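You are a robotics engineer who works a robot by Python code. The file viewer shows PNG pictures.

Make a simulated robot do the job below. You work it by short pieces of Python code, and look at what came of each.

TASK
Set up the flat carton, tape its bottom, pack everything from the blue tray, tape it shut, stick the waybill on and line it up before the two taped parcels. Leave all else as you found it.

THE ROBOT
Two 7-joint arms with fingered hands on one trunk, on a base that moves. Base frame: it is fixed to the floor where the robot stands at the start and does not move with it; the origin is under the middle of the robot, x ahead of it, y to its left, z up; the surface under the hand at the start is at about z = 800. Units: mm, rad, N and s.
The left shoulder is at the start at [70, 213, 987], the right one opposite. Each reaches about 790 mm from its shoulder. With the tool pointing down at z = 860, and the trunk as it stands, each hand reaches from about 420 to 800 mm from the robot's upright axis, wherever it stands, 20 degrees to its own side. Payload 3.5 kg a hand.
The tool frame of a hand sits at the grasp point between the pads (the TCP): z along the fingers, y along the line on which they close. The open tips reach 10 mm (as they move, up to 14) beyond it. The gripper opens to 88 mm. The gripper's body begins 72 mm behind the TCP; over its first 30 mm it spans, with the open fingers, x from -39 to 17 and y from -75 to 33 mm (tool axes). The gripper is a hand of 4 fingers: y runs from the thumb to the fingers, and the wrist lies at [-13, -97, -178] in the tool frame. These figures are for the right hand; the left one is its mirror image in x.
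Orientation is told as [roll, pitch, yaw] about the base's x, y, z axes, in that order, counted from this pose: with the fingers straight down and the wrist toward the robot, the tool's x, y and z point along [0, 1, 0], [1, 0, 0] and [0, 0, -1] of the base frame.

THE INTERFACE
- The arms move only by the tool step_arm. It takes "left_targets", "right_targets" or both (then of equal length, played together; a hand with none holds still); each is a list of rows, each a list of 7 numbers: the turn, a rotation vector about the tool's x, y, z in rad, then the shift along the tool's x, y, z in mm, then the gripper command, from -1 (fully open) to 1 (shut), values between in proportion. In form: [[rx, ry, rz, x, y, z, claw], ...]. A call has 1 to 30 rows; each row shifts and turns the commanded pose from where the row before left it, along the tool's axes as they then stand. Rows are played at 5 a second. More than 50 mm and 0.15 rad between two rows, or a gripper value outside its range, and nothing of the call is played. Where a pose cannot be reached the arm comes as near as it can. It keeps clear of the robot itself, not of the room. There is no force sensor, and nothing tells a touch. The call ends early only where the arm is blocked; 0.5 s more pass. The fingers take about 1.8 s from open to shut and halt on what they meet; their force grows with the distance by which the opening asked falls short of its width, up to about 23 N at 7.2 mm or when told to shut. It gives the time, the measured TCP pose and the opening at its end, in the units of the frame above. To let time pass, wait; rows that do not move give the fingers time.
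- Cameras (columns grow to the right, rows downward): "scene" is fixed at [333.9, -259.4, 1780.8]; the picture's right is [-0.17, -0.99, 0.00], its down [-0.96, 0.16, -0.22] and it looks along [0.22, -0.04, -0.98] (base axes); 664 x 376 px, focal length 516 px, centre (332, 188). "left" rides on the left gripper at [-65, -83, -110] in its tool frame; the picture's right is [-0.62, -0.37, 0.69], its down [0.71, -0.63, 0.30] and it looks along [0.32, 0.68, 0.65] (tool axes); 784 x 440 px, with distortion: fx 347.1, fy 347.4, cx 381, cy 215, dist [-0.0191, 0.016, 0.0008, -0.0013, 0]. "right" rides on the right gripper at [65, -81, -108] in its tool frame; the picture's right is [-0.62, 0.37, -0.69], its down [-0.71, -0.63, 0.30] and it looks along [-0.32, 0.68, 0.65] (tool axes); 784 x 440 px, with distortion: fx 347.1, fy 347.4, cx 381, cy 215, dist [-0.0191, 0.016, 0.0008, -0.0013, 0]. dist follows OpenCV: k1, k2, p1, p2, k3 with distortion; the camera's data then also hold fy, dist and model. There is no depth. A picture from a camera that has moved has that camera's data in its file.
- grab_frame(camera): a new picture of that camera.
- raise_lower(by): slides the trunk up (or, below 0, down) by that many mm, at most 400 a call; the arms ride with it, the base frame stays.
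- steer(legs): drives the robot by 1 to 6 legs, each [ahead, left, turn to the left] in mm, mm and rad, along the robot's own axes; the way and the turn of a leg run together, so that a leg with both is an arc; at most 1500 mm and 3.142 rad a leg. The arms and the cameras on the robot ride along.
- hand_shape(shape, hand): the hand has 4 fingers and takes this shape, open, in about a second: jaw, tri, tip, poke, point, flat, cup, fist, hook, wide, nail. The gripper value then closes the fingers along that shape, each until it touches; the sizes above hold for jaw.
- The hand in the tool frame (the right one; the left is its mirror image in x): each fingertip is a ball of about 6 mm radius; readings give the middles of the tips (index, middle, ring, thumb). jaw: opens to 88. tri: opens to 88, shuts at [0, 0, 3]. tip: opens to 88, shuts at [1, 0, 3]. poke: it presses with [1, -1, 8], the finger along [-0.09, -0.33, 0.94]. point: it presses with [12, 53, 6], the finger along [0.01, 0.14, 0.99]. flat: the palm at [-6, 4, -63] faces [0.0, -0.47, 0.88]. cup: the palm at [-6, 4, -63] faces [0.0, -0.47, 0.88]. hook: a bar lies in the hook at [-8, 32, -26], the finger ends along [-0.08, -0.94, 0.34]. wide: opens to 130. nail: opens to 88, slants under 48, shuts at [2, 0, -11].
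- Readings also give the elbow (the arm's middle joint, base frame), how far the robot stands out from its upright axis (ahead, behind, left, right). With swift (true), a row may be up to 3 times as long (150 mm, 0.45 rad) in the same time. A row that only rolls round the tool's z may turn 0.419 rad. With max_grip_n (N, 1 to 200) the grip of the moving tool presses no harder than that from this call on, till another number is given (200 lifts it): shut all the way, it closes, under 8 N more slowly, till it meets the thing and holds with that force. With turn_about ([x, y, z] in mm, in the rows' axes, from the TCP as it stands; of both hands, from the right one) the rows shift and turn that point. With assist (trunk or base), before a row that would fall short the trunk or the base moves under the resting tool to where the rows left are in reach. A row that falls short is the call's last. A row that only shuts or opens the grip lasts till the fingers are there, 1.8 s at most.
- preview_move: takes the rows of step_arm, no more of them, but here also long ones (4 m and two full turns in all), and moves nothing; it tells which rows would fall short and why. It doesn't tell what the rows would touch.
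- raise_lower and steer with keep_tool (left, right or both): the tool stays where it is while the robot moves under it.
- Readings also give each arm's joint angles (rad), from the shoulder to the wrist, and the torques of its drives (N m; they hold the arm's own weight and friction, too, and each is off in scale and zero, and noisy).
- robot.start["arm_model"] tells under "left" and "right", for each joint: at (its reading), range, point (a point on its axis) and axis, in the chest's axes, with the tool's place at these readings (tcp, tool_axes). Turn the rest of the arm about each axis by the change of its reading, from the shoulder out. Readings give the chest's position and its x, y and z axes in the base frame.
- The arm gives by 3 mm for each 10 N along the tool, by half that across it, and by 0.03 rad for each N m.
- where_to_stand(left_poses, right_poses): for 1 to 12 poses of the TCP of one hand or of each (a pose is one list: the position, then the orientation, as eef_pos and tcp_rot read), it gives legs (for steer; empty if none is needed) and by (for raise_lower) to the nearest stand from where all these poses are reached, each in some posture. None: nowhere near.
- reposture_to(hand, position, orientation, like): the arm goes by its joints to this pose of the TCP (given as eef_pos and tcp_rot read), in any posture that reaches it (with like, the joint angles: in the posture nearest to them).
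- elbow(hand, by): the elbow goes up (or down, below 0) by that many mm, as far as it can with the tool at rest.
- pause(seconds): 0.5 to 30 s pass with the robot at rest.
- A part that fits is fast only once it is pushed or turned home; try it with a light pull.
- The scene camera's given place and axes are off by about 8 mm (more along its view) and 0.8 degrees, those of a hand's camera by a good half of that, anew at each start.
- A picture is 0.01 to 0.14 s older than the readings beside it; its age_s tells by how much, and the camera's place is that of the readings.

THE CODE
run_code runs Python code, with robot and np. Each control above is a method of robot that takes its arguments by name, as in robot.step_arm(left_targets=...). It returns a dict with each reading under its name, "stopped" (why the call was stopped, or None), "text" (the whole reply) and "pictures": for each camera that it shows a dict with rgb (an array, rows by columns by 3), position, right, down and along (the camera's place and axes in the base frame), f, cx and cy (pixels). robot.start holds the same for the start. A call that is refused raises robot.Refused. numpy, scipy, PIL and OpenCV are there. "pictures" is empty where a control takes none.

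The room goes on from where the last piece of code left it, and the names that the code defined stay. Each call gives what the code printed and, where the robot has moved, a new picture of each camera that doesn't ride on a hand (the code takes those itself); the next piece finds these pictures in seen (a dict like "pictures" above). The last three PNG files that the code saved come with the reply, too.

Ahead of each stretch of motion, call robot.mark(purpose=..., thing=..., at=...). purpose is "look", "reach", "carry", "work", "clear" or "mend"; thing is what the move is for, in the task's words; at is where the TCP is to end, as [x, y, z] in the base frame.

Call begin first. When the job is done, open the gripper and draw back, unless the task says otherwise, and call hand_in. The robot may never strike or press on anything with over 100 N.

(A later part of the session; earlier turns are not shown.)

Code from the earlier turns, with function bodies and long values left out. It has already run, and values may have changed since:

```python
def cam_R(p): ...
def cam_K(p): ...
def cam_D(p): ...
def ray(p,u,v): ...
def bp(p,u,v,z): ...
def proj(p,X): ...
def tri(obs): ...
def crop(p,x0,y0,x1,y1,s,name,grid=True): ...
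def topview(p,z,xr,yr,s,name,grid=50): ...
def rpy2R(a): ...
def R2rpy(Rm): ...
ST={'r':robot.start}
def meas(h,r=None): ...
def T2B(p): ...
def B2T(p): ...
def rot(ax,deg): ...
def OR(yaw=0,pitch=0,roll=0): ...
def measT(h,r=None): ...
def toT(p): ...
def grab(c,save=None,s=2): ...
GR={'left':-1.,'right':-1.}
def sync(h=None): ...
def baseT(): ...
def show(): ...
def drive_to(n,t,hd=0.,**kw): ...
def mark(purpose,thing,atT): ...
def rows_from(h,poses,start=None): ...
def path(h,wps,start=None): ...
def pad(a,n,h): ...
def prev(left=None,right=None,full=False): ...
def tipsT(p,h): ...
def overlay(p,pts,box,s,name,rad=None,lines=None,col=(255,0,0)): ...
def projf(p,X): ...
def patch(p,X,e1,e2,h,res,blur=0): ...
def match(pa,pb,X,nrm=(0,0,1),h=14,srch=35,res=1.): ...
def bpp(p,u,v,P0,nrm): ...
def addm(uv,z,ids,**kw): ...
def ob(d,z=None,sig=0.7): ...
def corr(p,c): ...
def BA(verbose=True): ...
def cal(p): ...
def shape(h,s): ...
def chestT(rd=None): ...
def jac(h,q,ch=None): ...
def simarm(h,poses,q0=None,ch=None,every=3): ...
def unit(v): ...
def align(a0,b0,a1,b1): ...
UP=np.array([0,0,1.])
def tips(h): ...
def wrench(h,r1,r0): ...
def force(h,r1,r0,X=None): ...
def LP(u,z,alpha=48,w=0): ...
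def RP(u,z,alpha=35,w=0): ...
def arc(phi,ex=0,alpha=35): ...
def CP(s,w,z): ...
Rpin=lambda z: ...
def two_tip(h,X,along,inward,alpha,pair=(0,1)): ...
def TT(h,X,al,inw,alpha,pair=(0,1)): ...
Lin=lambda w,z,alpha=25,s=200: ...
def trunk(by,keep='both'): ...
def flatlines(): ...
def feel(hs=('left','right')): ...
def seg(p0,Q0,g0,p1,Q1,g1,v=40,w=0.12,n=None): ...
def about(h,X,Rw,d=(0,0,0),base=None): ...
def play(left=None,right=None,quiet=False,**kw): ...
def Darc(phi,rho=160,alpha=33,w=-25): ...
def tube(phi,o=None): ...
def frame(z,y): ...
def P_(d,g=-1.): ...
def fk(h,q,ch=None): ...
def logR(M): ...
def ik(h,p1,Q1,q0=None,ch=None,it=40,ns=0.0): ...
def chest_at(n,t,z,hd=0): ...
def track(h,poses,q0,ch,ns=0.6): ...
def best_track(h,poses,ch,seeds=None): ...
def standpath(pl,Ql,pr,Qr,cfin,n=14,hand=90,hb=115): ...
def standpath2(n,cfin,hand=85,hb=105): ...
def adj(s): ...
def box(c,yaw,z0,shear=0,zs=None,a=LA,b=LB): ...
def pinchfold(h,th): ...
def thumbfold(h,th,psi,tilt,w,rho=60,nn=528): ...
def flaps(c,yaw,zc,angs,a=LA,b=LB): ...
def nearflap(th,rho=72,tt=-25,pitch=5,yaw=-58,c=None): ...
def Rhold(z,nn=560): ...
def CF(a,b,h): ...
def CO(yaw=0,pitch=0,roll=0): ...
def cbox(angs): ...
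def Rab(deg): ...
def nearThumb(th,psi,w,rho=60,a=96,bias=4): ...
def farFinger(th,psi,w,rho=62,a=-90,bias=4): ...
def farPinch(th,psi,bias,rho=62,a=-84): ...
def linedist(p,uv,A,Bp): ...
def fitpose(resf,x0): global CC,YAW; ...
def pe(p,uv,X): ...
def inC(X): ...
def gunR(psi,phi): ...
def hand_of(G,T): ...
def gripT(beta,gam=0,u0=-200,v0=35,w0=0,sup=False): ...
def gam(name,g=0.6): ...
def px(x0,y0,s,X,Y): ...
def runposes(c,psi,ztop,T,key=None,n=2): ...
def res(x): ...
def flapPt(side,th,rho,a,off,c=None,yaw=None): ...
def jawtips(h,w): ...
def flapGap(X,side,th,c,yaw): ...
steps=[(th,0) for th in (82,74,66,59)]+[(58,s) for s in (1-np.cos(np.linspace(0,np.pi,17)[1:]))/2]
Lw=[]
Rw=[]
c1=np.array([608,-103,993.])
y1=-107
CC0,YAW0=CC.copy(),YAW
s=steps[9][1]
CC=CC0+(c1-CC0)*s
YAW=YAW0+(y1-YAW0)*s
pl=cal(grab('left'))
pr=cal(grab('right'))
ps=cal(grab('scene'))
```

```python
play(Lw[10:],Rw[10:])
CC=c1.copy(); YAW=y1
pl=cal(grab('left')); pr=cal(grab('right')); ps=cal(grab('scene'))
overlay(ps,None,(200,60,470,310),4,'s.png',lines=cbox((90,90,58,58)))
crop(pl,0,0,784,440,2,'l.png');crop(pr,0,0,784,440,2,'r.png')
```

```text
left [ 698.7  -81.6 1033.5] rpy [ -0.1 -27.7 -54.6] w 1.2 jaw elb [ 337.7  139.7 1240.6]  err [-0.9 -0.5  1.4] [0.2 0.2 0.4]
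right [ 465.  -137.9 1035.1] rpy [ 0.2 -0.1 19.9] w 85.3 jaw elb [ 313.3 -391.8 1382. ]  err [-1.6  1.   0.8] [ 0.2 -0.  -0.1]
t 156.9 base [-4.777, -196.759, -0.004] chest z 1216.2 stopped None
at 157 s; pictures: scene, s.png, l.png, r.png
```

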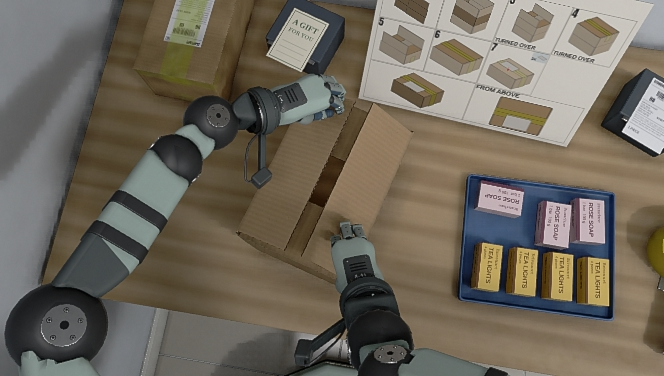

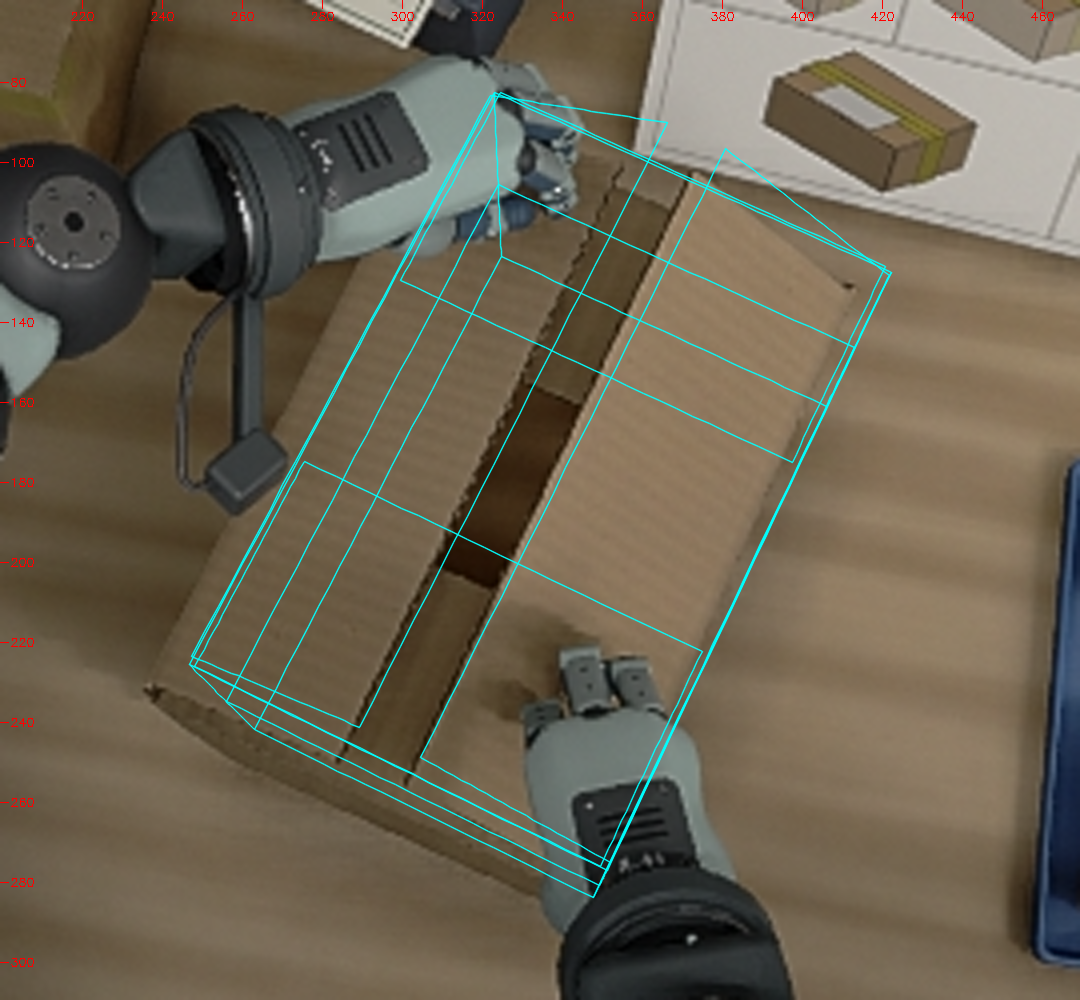

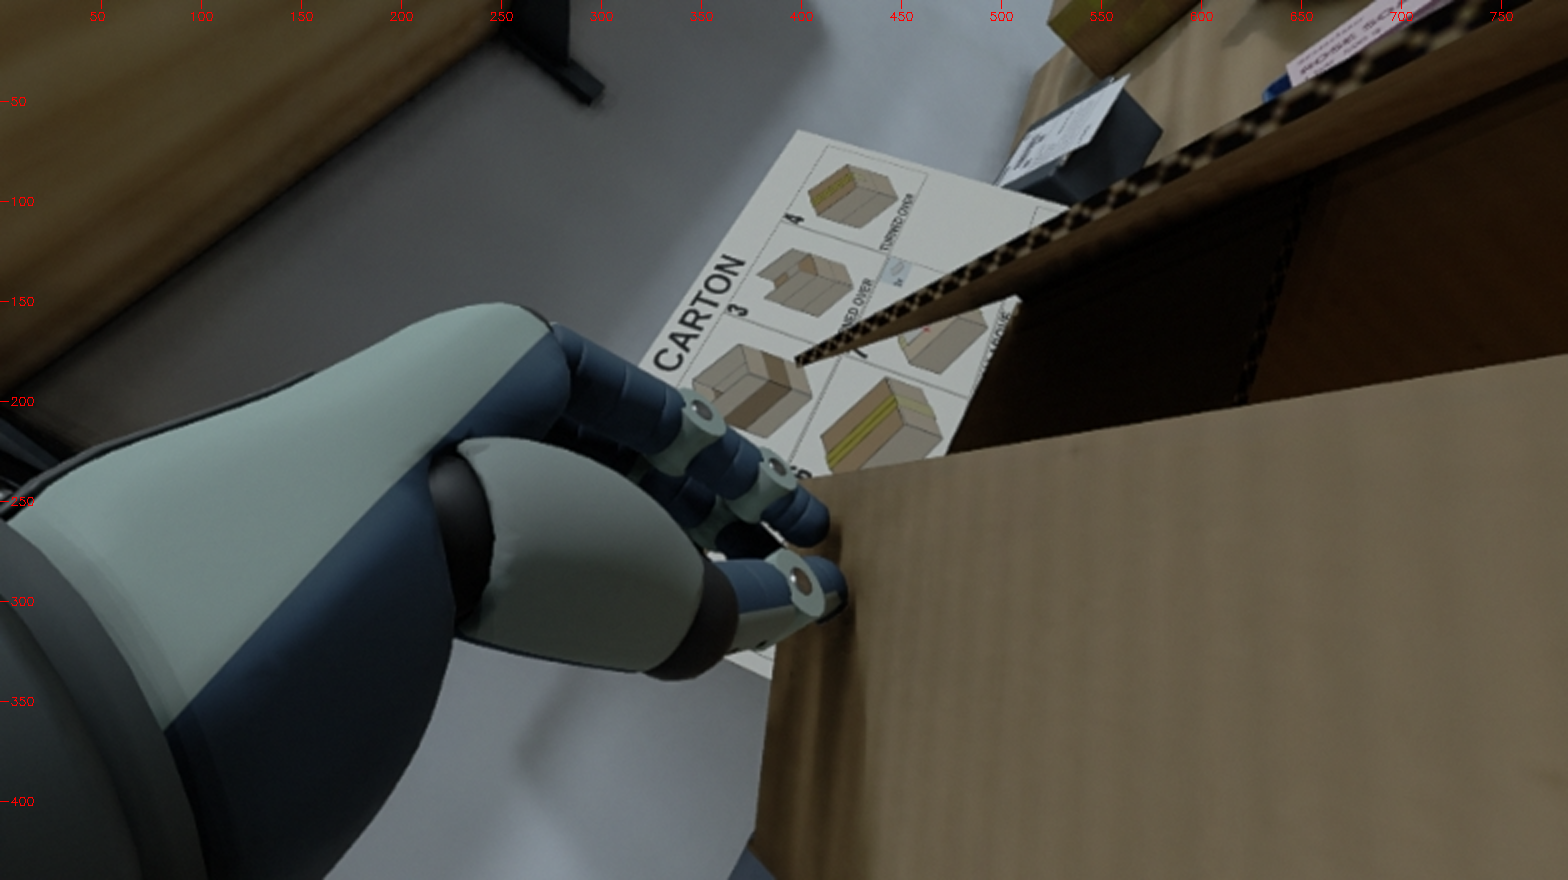

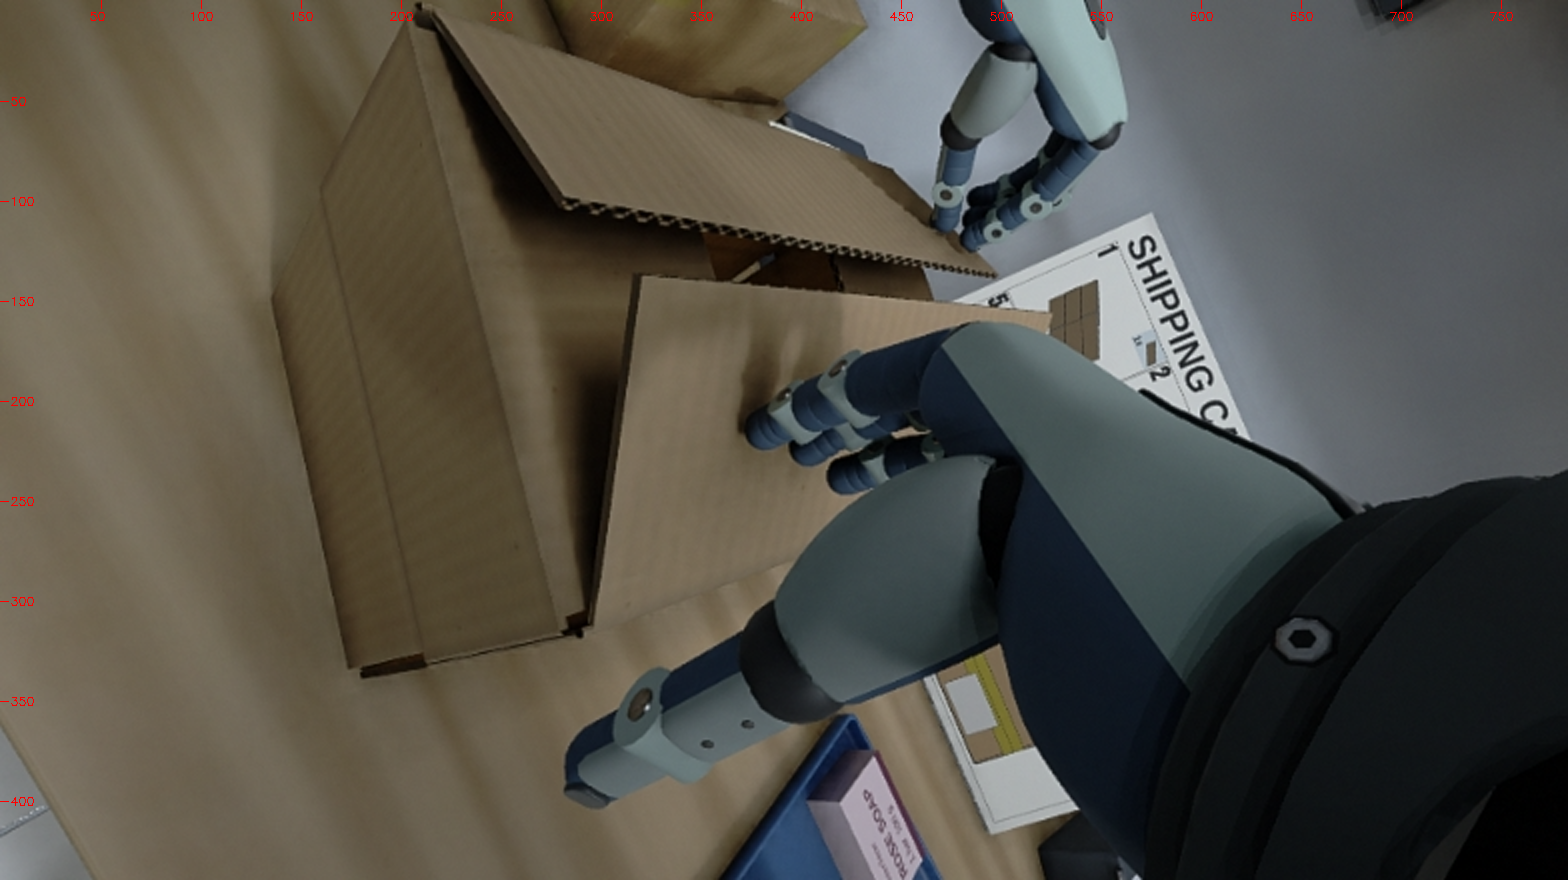

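```python
A_=tri([(pr,*px(0,0,2,419,8)),(ps,*px(200,60,4,152,692))]); print('near-left top',A_)
print('feet',bp(pr,*px(0,0,2,273,298),800),bp(pr,*px(0,0,2,348,666),800),bp(pr,*px(0,0,2,362,676),800))
print('tops',[bp(pr,*px(0,0,2,X,Y),994) for X,Y in ((419,8),(580,632),(411,20),(562,630))], bp(ps,*px(200,60,4,850,287),994), bp(ps,*px(200,60,4,152,692),994))
print('flap corners',tri([(pr,*px(0,0,2,565,203)),(ps,*px(200,60,4,338,762))]),tri([(pr,*px(0,0,2,637,275)),(ps,*px(200,60,4,407,786))]),tri([(pr,*px(0,0,2,996,275)),(ps,*px(200,60,4,622,167))]),tri([(pr,*px(0,0,2,1050,314)),(ps,*px(200,60,4,692,172)),(pl,*px(0,0,2,797,361))]))
```

```text
near-left top (array([495.4,  31.9, 992.7]), [0.036026022507248096, 0.03602602250733218])
feet [497.4  31.1 800. ] [ 450.8 -136.1  800. ] [ 453.5 -143.   800. ]
tops [array([494.3,  30.8, 994. ]), array([ 447.6, -141.7,  994. ]), array([489.8,  26.7, 994. ]), array([ 443.7, -138.6,  994. ])] [ 698.3 -210.5  994. ] [495.3  31.6 994. ]
flap corners (array([ 476.9,  -47.3, 1028.9]), [0.4631079313969928, 0.4631079313969637]) (array([ 470.5,  -74. , 1045.7]), [0.19067015662200765, 0.19067015662201334]) (array([ 720. , -113.8, 1028.6]), [0.3102025493110432, 0.31020254931100444]) (array([ 713.4, -141.7, 1047. ]), [0.6426153154299052, 1.1876669088967957, 0.8625775515686217])
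at 157 s; pictures: none, as the robot has not moved
```

```python
CC=np.array([596.6,-89.6,993.]); YAW=-105.3
def campic(h,p,Q):
    """virtual picture of hand h's camera at TCP pose (p,Q)"""
    ref=cal(grab(h)); pm,Qm=measT(h); D=Q@Qm.T; v=dict(ref)
    v['position']=p+D@(ref['position']-pm)
    for k in('right','down','along'): v[k]=D@ref[k]
    return v
G0=(np.array([696.7,-828.3,827.]),rot('z',-12.2))
gp=lambda u,v,w,G=None:(G or G0)[0]+(G or G0)[1]@np.array([u,v,w],float)
K=np.array([gp(0,0,25),gp(-13,27,25),gp(-170,35,12),gp(-288,35,12),gp(-103,64,24)])
for p,y,pt in (((540,-800,990),10,0),((560,-800,960),20,0),((560,-830,960),30,0),((560,-780,1000),30,10),((520,-760,1000),40,15)):
    v=campic('right',np.array(p,float),OR(y,pt)); print(p,y,pt,np.round(proj(v,K)).tolist())
T=gripT(0,u0=-198); print(hand_of(G0,T))
for bt in (-340,-380,-420):
  for cz in (1120,1216):
    q,e,P=ik('right',*hand_of(G0,T),np.array([1.9,.8,.3,1.1,-.1,-1,-1.9]),chest_at(-5,bt,cz),ns=.6); print(bt,cz,e,q,P[3])
```

```text
(540, -800, 990) 10 0 [[367.0, 229.0], [348.0, 210.0], [189.0, 271.0], [-83.0, 387.0], [258.0, 202.0]]
(560, -800, 960) 20 0 [[387.0, 255.0], [369.0, 231.0], [184.0, 270.0], [-190.0, 363.0], [273.0, 207.0]]
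(560, -830, 960) 30 0 [[383.0, 250.0], [368.0, 223.0], [179.0, 216.0], [-173.0, 212.0], [275.0, 178.0]]
(560, -780, 1000) 30 10 [[394.0, 284.0], [381.0, 259.0], [211.0, 269.0], [-24.0, 294.0], [295.0, 227.0]]
(520, -760, 1000) 40 15 [[434.0, 311.0], [426.0, 285.0], [280.0, 268.0], [109.0, 256.0], [356.0, 242.0]]
(array([ 510.6, -752.2,  827. ]), array([[-1. ,  0.2,  0. ],
       [ 0.2,  1. ,  0. ],
       [ 0. ,  0. , -1. ]]))
-340 1120 1.1935791089439158e-10 [ 1.9  0.8  0.3  1.  -0.1 -1.1 -1.9] [ 264.8 -766.4 1158.6]
-340 1216 7.599438509929386e-07 [ 1.5  0.8  0.5  0.7 -0.2 -1.1 -1.9] [ 278.6 -750.2 1167.6]
-380 1120 3.791792928476938e-12 [ 2.   0.8  0.3  1.2 -0.1 -1.  -1.9] [ 266.8 -800.8 1175.7]
-380 1216 5.304101074461638e-09 [ 1.6  0.8  0.4  0.9 -0.2 -1.  -1.9] [ 284.  -788.8 1192.6]
-420 1120 4.070883918555172e-11 [ 2.   0.8  0.3  1.3 -0.1 -0.9 -1.9] [ 271.  -833.  1187.4]
-420 1216 7.462499982614815e-10 [ 1.6  0.7  0.4  1.1 -0.2 -0.8 -1.9] [ 290.7 -822.3 1207.9]
at 157 s; pictures: none, as the robot has not moved
```

```python
mark('clear','carton flaps',(480,-420,1090))
L=path('left',[dict(d=(-5,8,35),n=2),dict(p=(560,20,1110),R=OR(-75,-10),g=-1,v=35)])
R=path('right',[dict(d=(0,-15,35),n=2),dict(p=(500,-400,1080),R=OR(18,0),g=-0.5,v=45)])
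r=prev(L,R)
if 'every row is in reach' in r:
    play(L,R,quiet=True)
    mark('reach','tape gun',(545,-835,985))
    drive_to(-5,-410)
    R=path('right',[dict(p=(545,-835,985),R=OR(18,0),v=45)])
    r=prev(None,R)
    if 'every row is in reach' in r: play(None,R)
pg=cal(grab('right','r.png')); pl=cal(grab('left','l.png'))
```

```text
every row is in reach
left fingertips at the last pose, as now bent (base frame): [[528.0, -171.0, 1109.0], [542.0, -172.0, 1110.0], [556.0, -173.0, 1113.0], [534.0, -157.0, 1107.0]]
right fingertips at the last pose, as now bent (base frame): [[380.0, -535.0, 1077.0], [389.0, -549.0, 1078.0], [389.0, -563.0, 1081.0], [288.0, -538.0, 1080.0]]
every row is in reach
right fingertips at the last pose, as now bent (base frame): [[281.0, -962.0, 980.0], [281.0, -976.0, 981.0], [282.0, -990.0, 984.0], [203.0, -965.0, 981.0]]
left [ 556.4 -189.9 1112.8] rpy [  0.   -9.9 -74.5] w 81.4 jaw elb [ 249.7   -7.9 1351.6]  err [ 0.4 -0.3  0. ] [ 0.1 -0.   0.1]
right [ 541.9 -837.3  985.9] rpy [ 0.1 -0.1 18.3] w 66.6 jaw elb [ 187.8 -888.  1279.5]  err [-3.1 -2.3  0.9] [ 0.1 -0.   0.3]
t 164.0 base [-4.842, -410.511, 0.002] chest z 1214.5 stopped None
at 165 s; pictures: scene, r.png, l.png
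```

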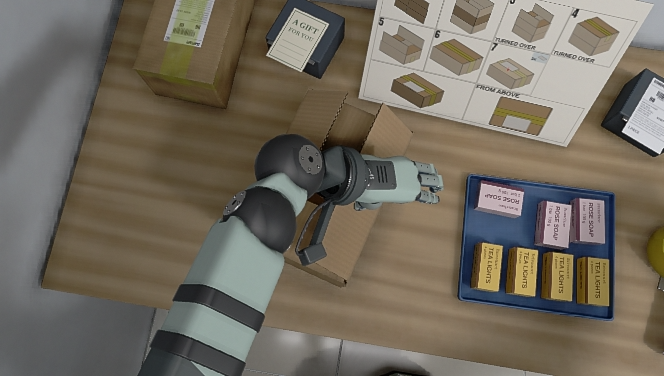

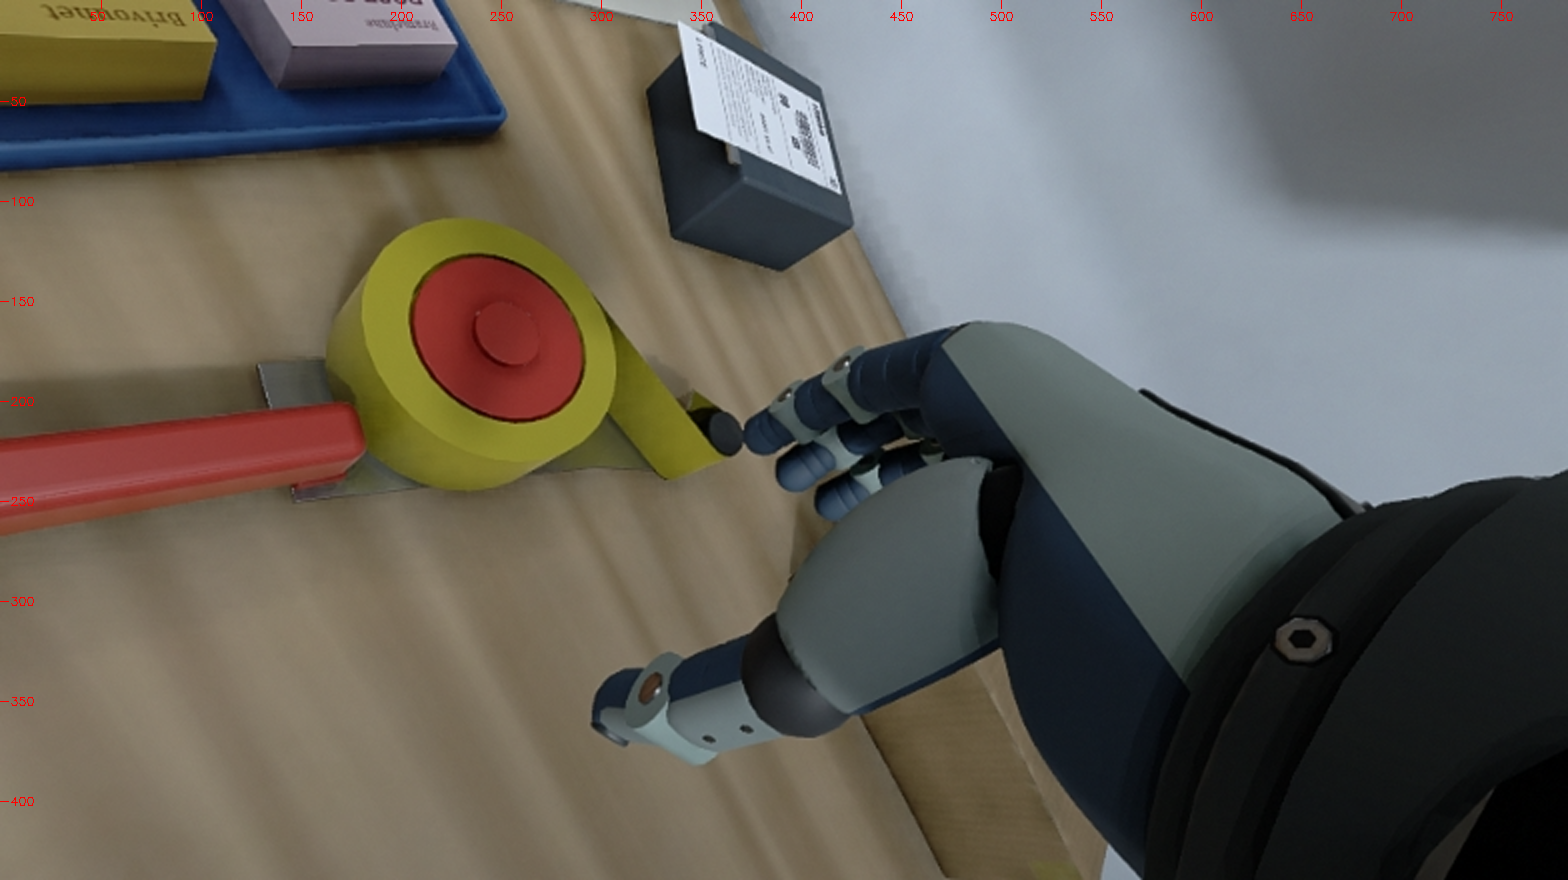

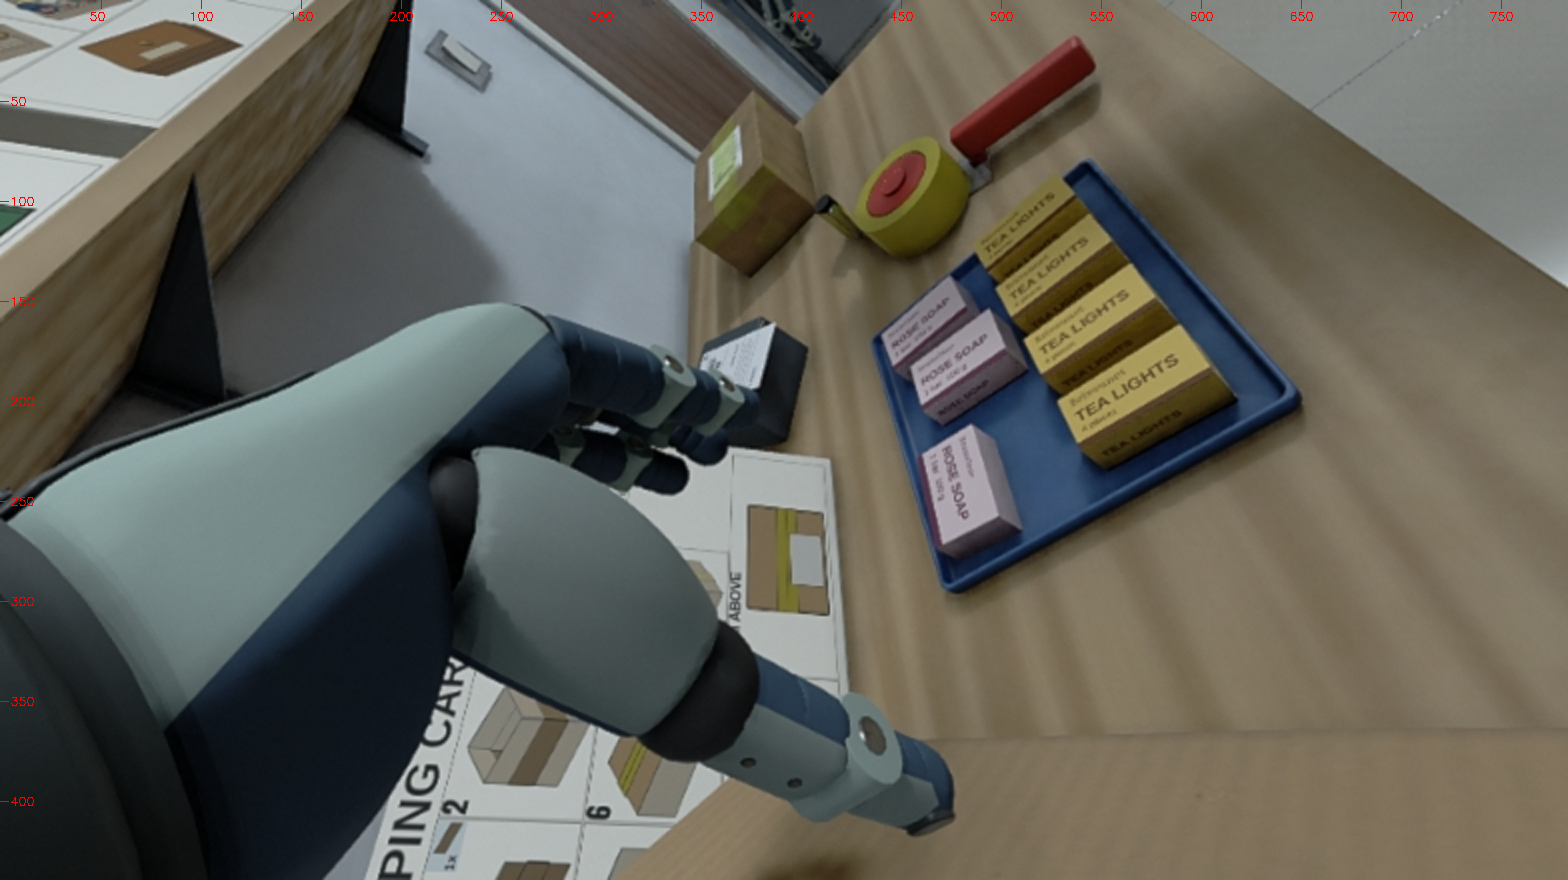

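```python
topview(pg,803,(440,740),(-880,-660),4,'g0.png')
topview(pg,840,(440,740),(-880,-660),4,'g1.png')
crop(pl,395,5,565,140,8,'g2.png'); gam('g2.png',.7)
pgl=pl
```

```text
at 165 s; pictures: g0.png, g1.png, g2.png
```

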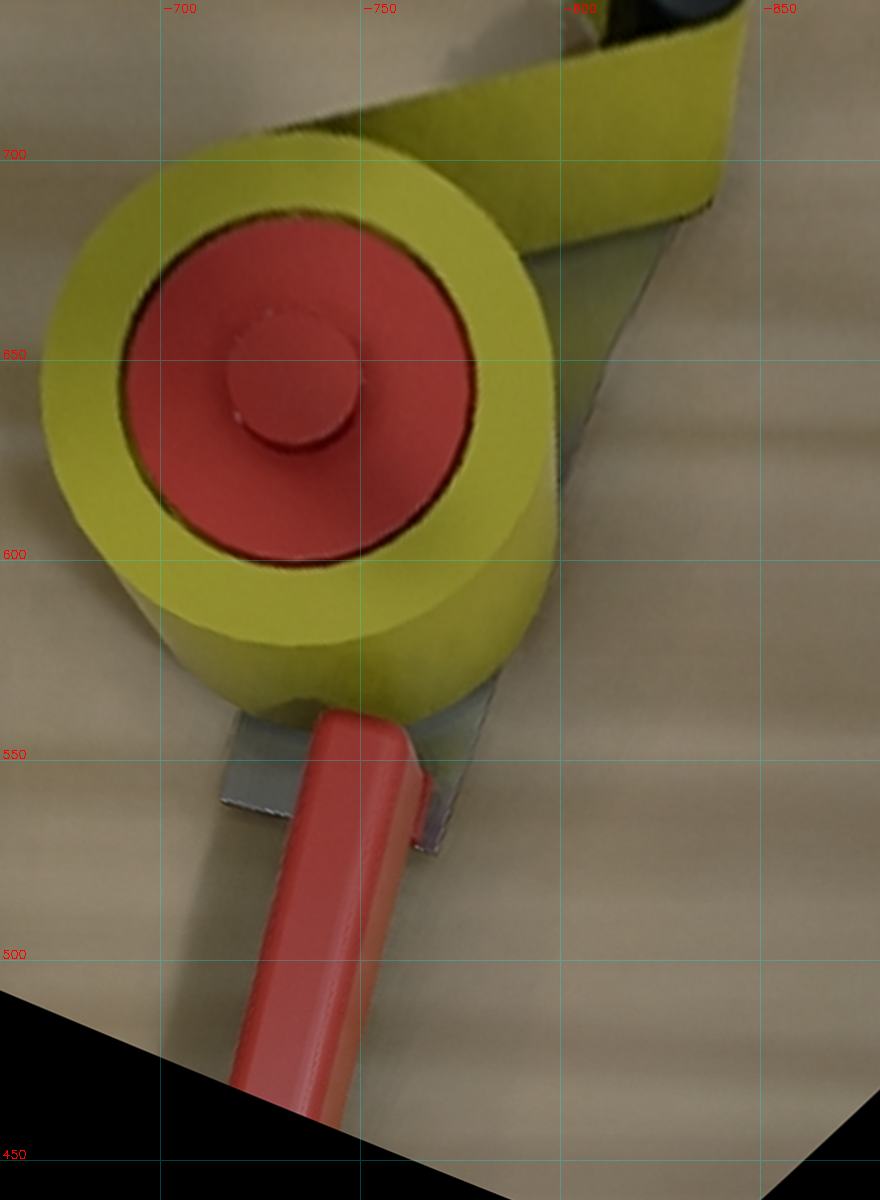

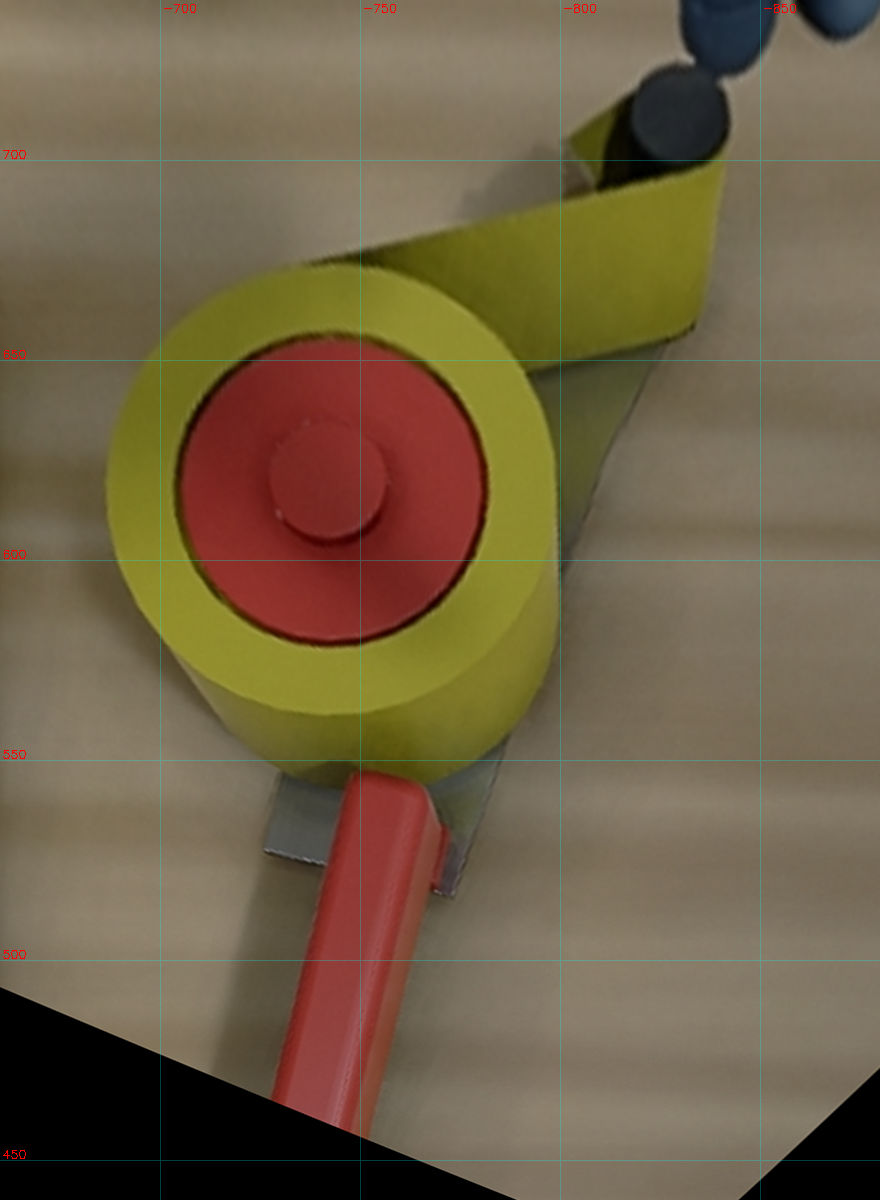

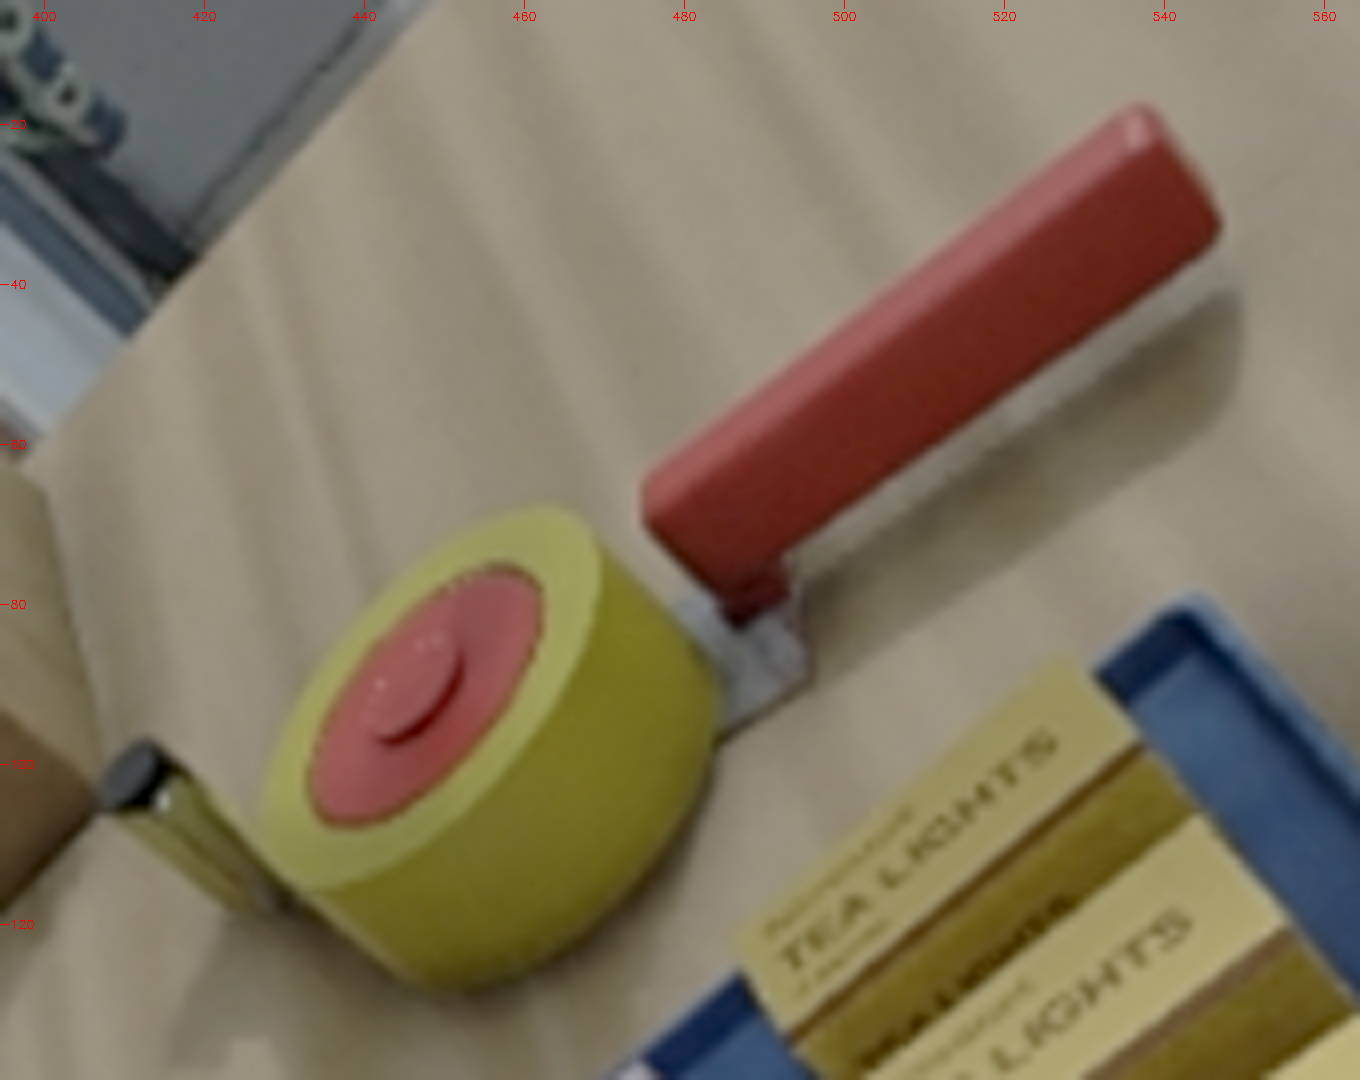

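```python
G0=(np.array([696.7,-828.3,827.]),rot('z',-12.4))
T=gripT(0,u0=-196,v0=38.5,w0=-6); pk,Qk=hand_of(G0,T); print(pk)
mark('reach','tape gun handle',pk)
R=path('right',[dict(p=pk+[0,-8,75],R=rot('z',-8)@Qk,g=1-2*52/88,v=30,w=.14),dict(p=pk+[0,0,35],R=Qk,n=2)])
r=prev(None,R+path('right',[dict(p=pk)],start=R[-1]))
if 'every row is in reach' in r: play(None,R)
pr=cal(grab('right')); pl=cal(grab('left'))
def gunlines(G):
    f=lambda P:[gp(*x,G) for x in P]
    circ=lambda u,v,r,w:[(u+r*np.cos(a),v+r*np.sin(a),w) for a in np.linspace(0,2*np.pi,19)]
    H=[[(-163,27.5,w),(-285,27.5,w),(-285,49.5,w),(-163,49.5,w),(-163,27.5,w)] for w in(-15,15)]
    return [f(x) for x in H+[circ(0,0,11.5,25),circ(0,0,11.5,-25),circ(-101,61,54,24),circ(-101,61,54,-24),circ(-101,61,37,24),[(-12.8,27.1,25),(-12.8,27.1,-25)],[(-178,22,-25),(-177,77.5,-25)]]]
overlay(pr,None,(100,0,700,440),2,'r.png',lines=gunlines(G0))
overlay(pl,None,(380,0,620,150),6,'l.png',lines=gunlines(G0))
```

```text
[ 513.5 -748.6  821. ]
every row is in reach
right fingertips at the last pose, as now bent (base frame): [[257.0, -838.0, 816.0], [269.0, -846.0, 817.0], [281.0, -852.0, 820.0], [220.0, -907.0, 817.0]]
left [ 555.1 -189.1 1113.5] rpy [  0.   -9.9 -74.5] w 81.4 jaw elb [ 249.7   -7.9 1351.6]  err [-0.8  0.6  0.7] [ 0.1 -0.   0.1]
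right [ 514.8 -747.9  853.5] rpy [ 0.2  0.  77.6] w 52.7 jaw elb [ 278.6 -827.7 1227.5]  err [ 1.3  0.7 -2.5] [0.  0.2 0. ]
t 167.9 base [-4.842, -410.511, 0.002] chest z 1214.9 stopped None
at 168 s; pictures: scene, r.png, l.png
```

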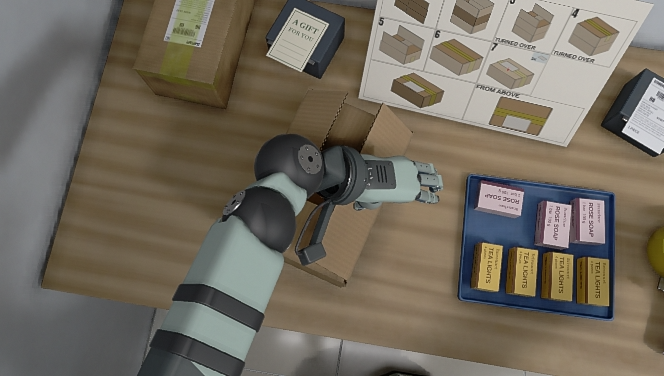

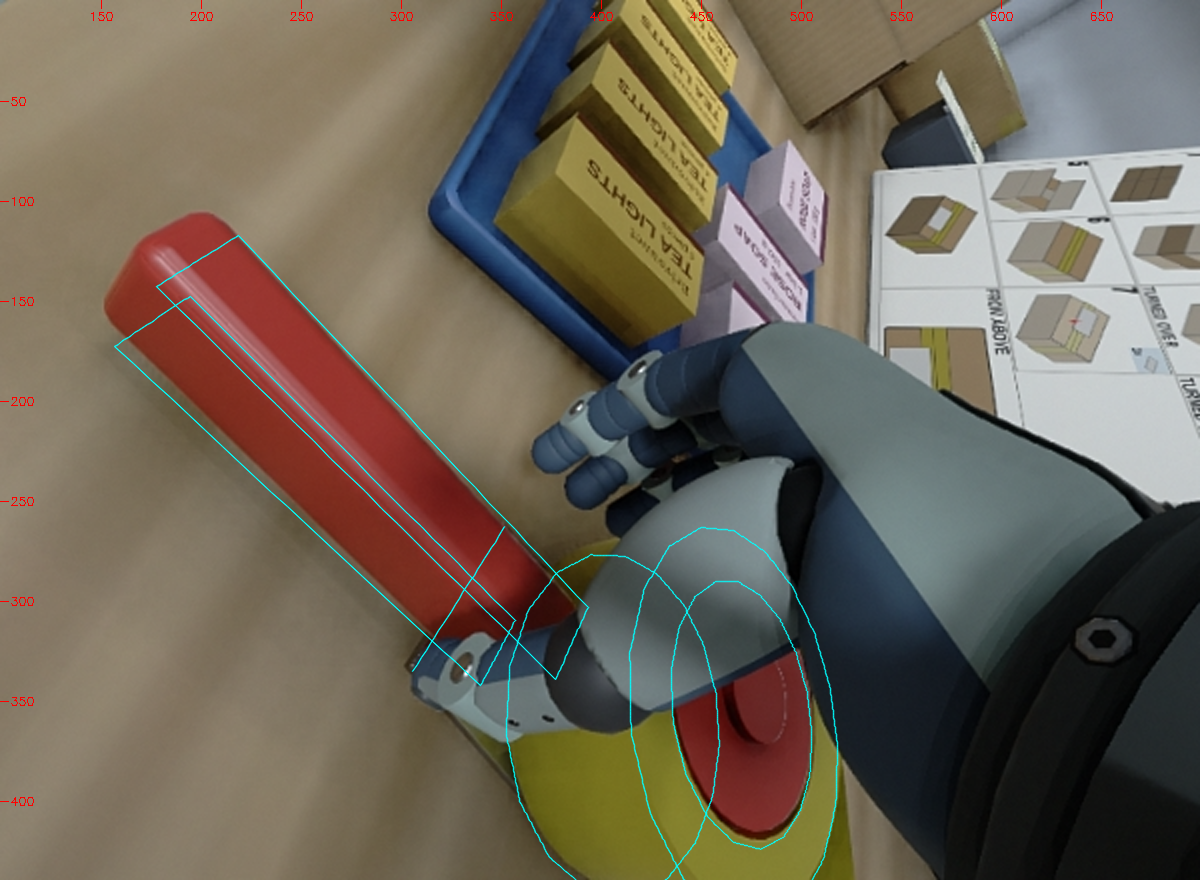

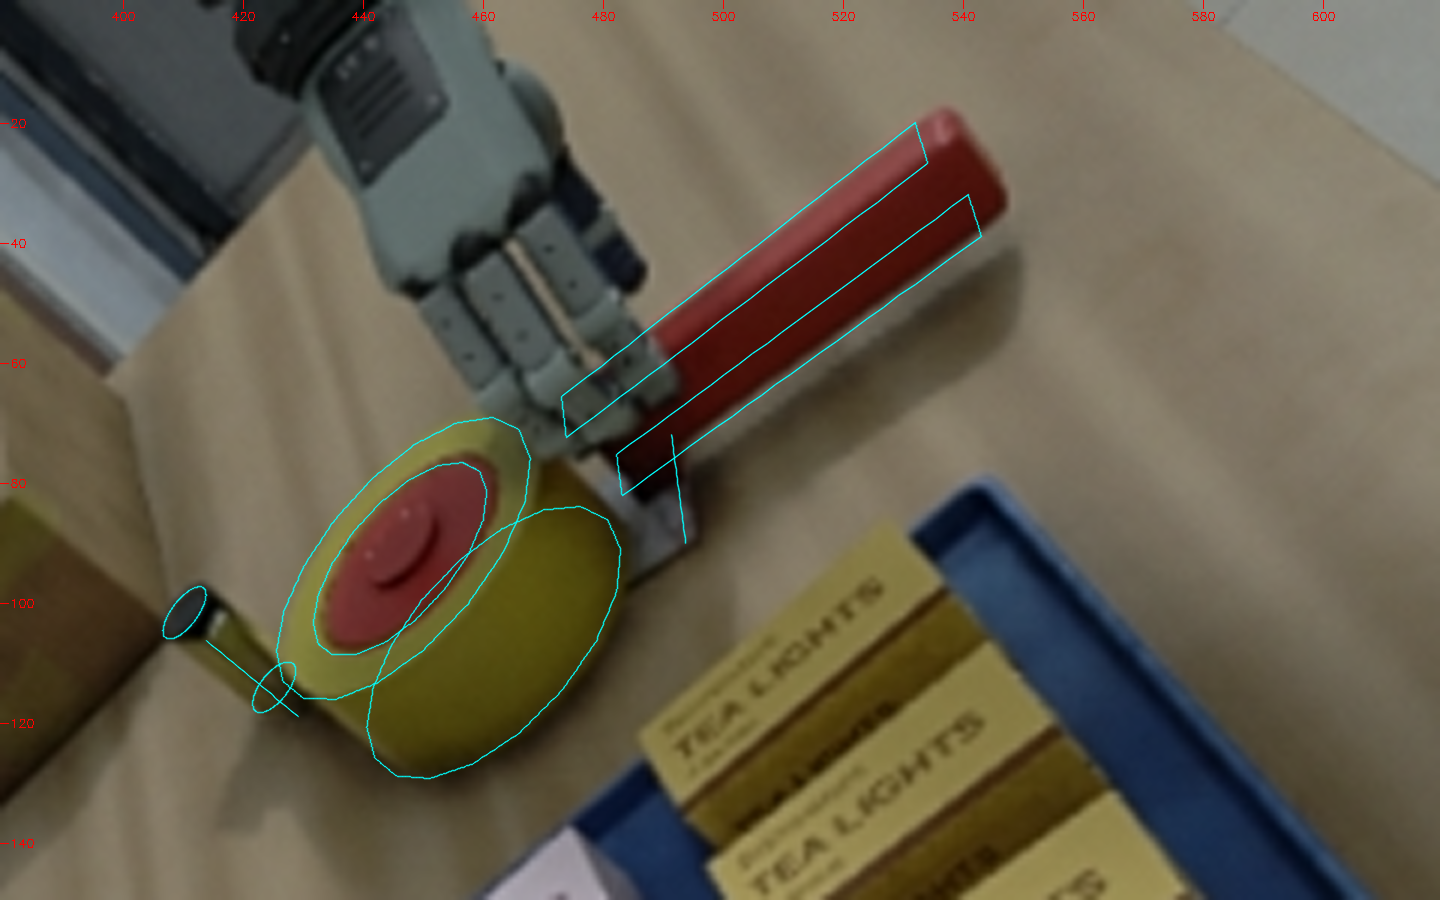

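```python
pk2=pk+[-3,0,2]
play(None,path('right',[dict(p=pk2,g=1-2*40/88,n=3)]),quiet=True)
r0=ST['r']
play(None,path('right',[dict(g=1,n=1)]),max_grip_n=200)
print(ST['r']['right_fingertips'])
pr0=cal(grab('right')); pl0=cal(grab('left')); H0=measT('right'); TG=(H0[1].T@(G0[0]-H0[0]),H0[1].T@G0[1])
def gunNow(H=None):
    p,Q=H or measT('right'); return p+Q@TG[0],Q@TG[1]
mark('carry','tape gun',pk2+[0,0,15])
play(None,path('right',[dict(d=(0,0,15),n=3)]))
print(ST['r']['right_fingertips']); print('F',force('right',ST['r'],r0,gp(-110,52,0)), np.array(ST['r']['right_joint torques'])-r0['right_joint torques'])
pr=cal(grab('right')); pl=cal(grab('left'))
overlay(pr0,None,(100,0,700,440),2,'r0.png',lines=gunlines(G0))
overlay(pr,None,(100,0,700,440),2,'r.png',lines=gunlines(gunNow()))
overlay(pl,None,(380,0,620,150),6,'l.png',lines=gunlines(gunNow()))
```

```text
left [ 554.9 -188.9 1113.7] rpy [  0.   -9.9 -74.5] w 81.4 jaw elb [ 249.7   -7.9 1351.6]  err [-1.1  0.8  0.9] [ 0.1 -0.   0.1]
right [ 510.2 -747.4  821. ] rpy [ 0.2  0.  77.7] w 13.6 jaw elb [ 288.5 -825.7 1203. ]  err [-0.3  1.2 -2. ] [0.  0.2 0.1]
t 173.3 base [-4.875, -410.416, 0.002] chest z 1214.9 stopped None
[[1.0, 13.6, 4.0], [-9.9, 13.6, 2.8], [-23.3, 12.0, -0.8], [0.3, -16.2, 2.4]]
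left [ 555.1 -189.2 1113.7] rpy [  0.   -9.9 -74.5] w 81.4 jaw elb [ 249.7   -7.9 1351.6]  err [-0.9  0.4  0.9] [ 0.1 -0.   0.1]
right [ 511.7 -748.6  836.8] rpy [ 0.3  0.3 77.6] w 13.5 jaw elb [ 283.6 -827.5 1218. ]  err [ 1.1  0.  -1.2] [-0.2  0.3 -0. ]
t 175.0 base [-4.875, -410.416, 0.002] chest z 1214.9 stopped None
[[1.0, 13.6, 4.0], [-9.9, 13.6, 2.8], [-24.6, 12.7, -0.3], [-0.5, -14.9, 1.9]]
F [ 2.2  1.  -0.5] [ 0.3 -1.2  1.1 -1.2 -0.4 -0.2  0.1]
at 175 s; pictures: scene, r0.png, r.png, l.png
```

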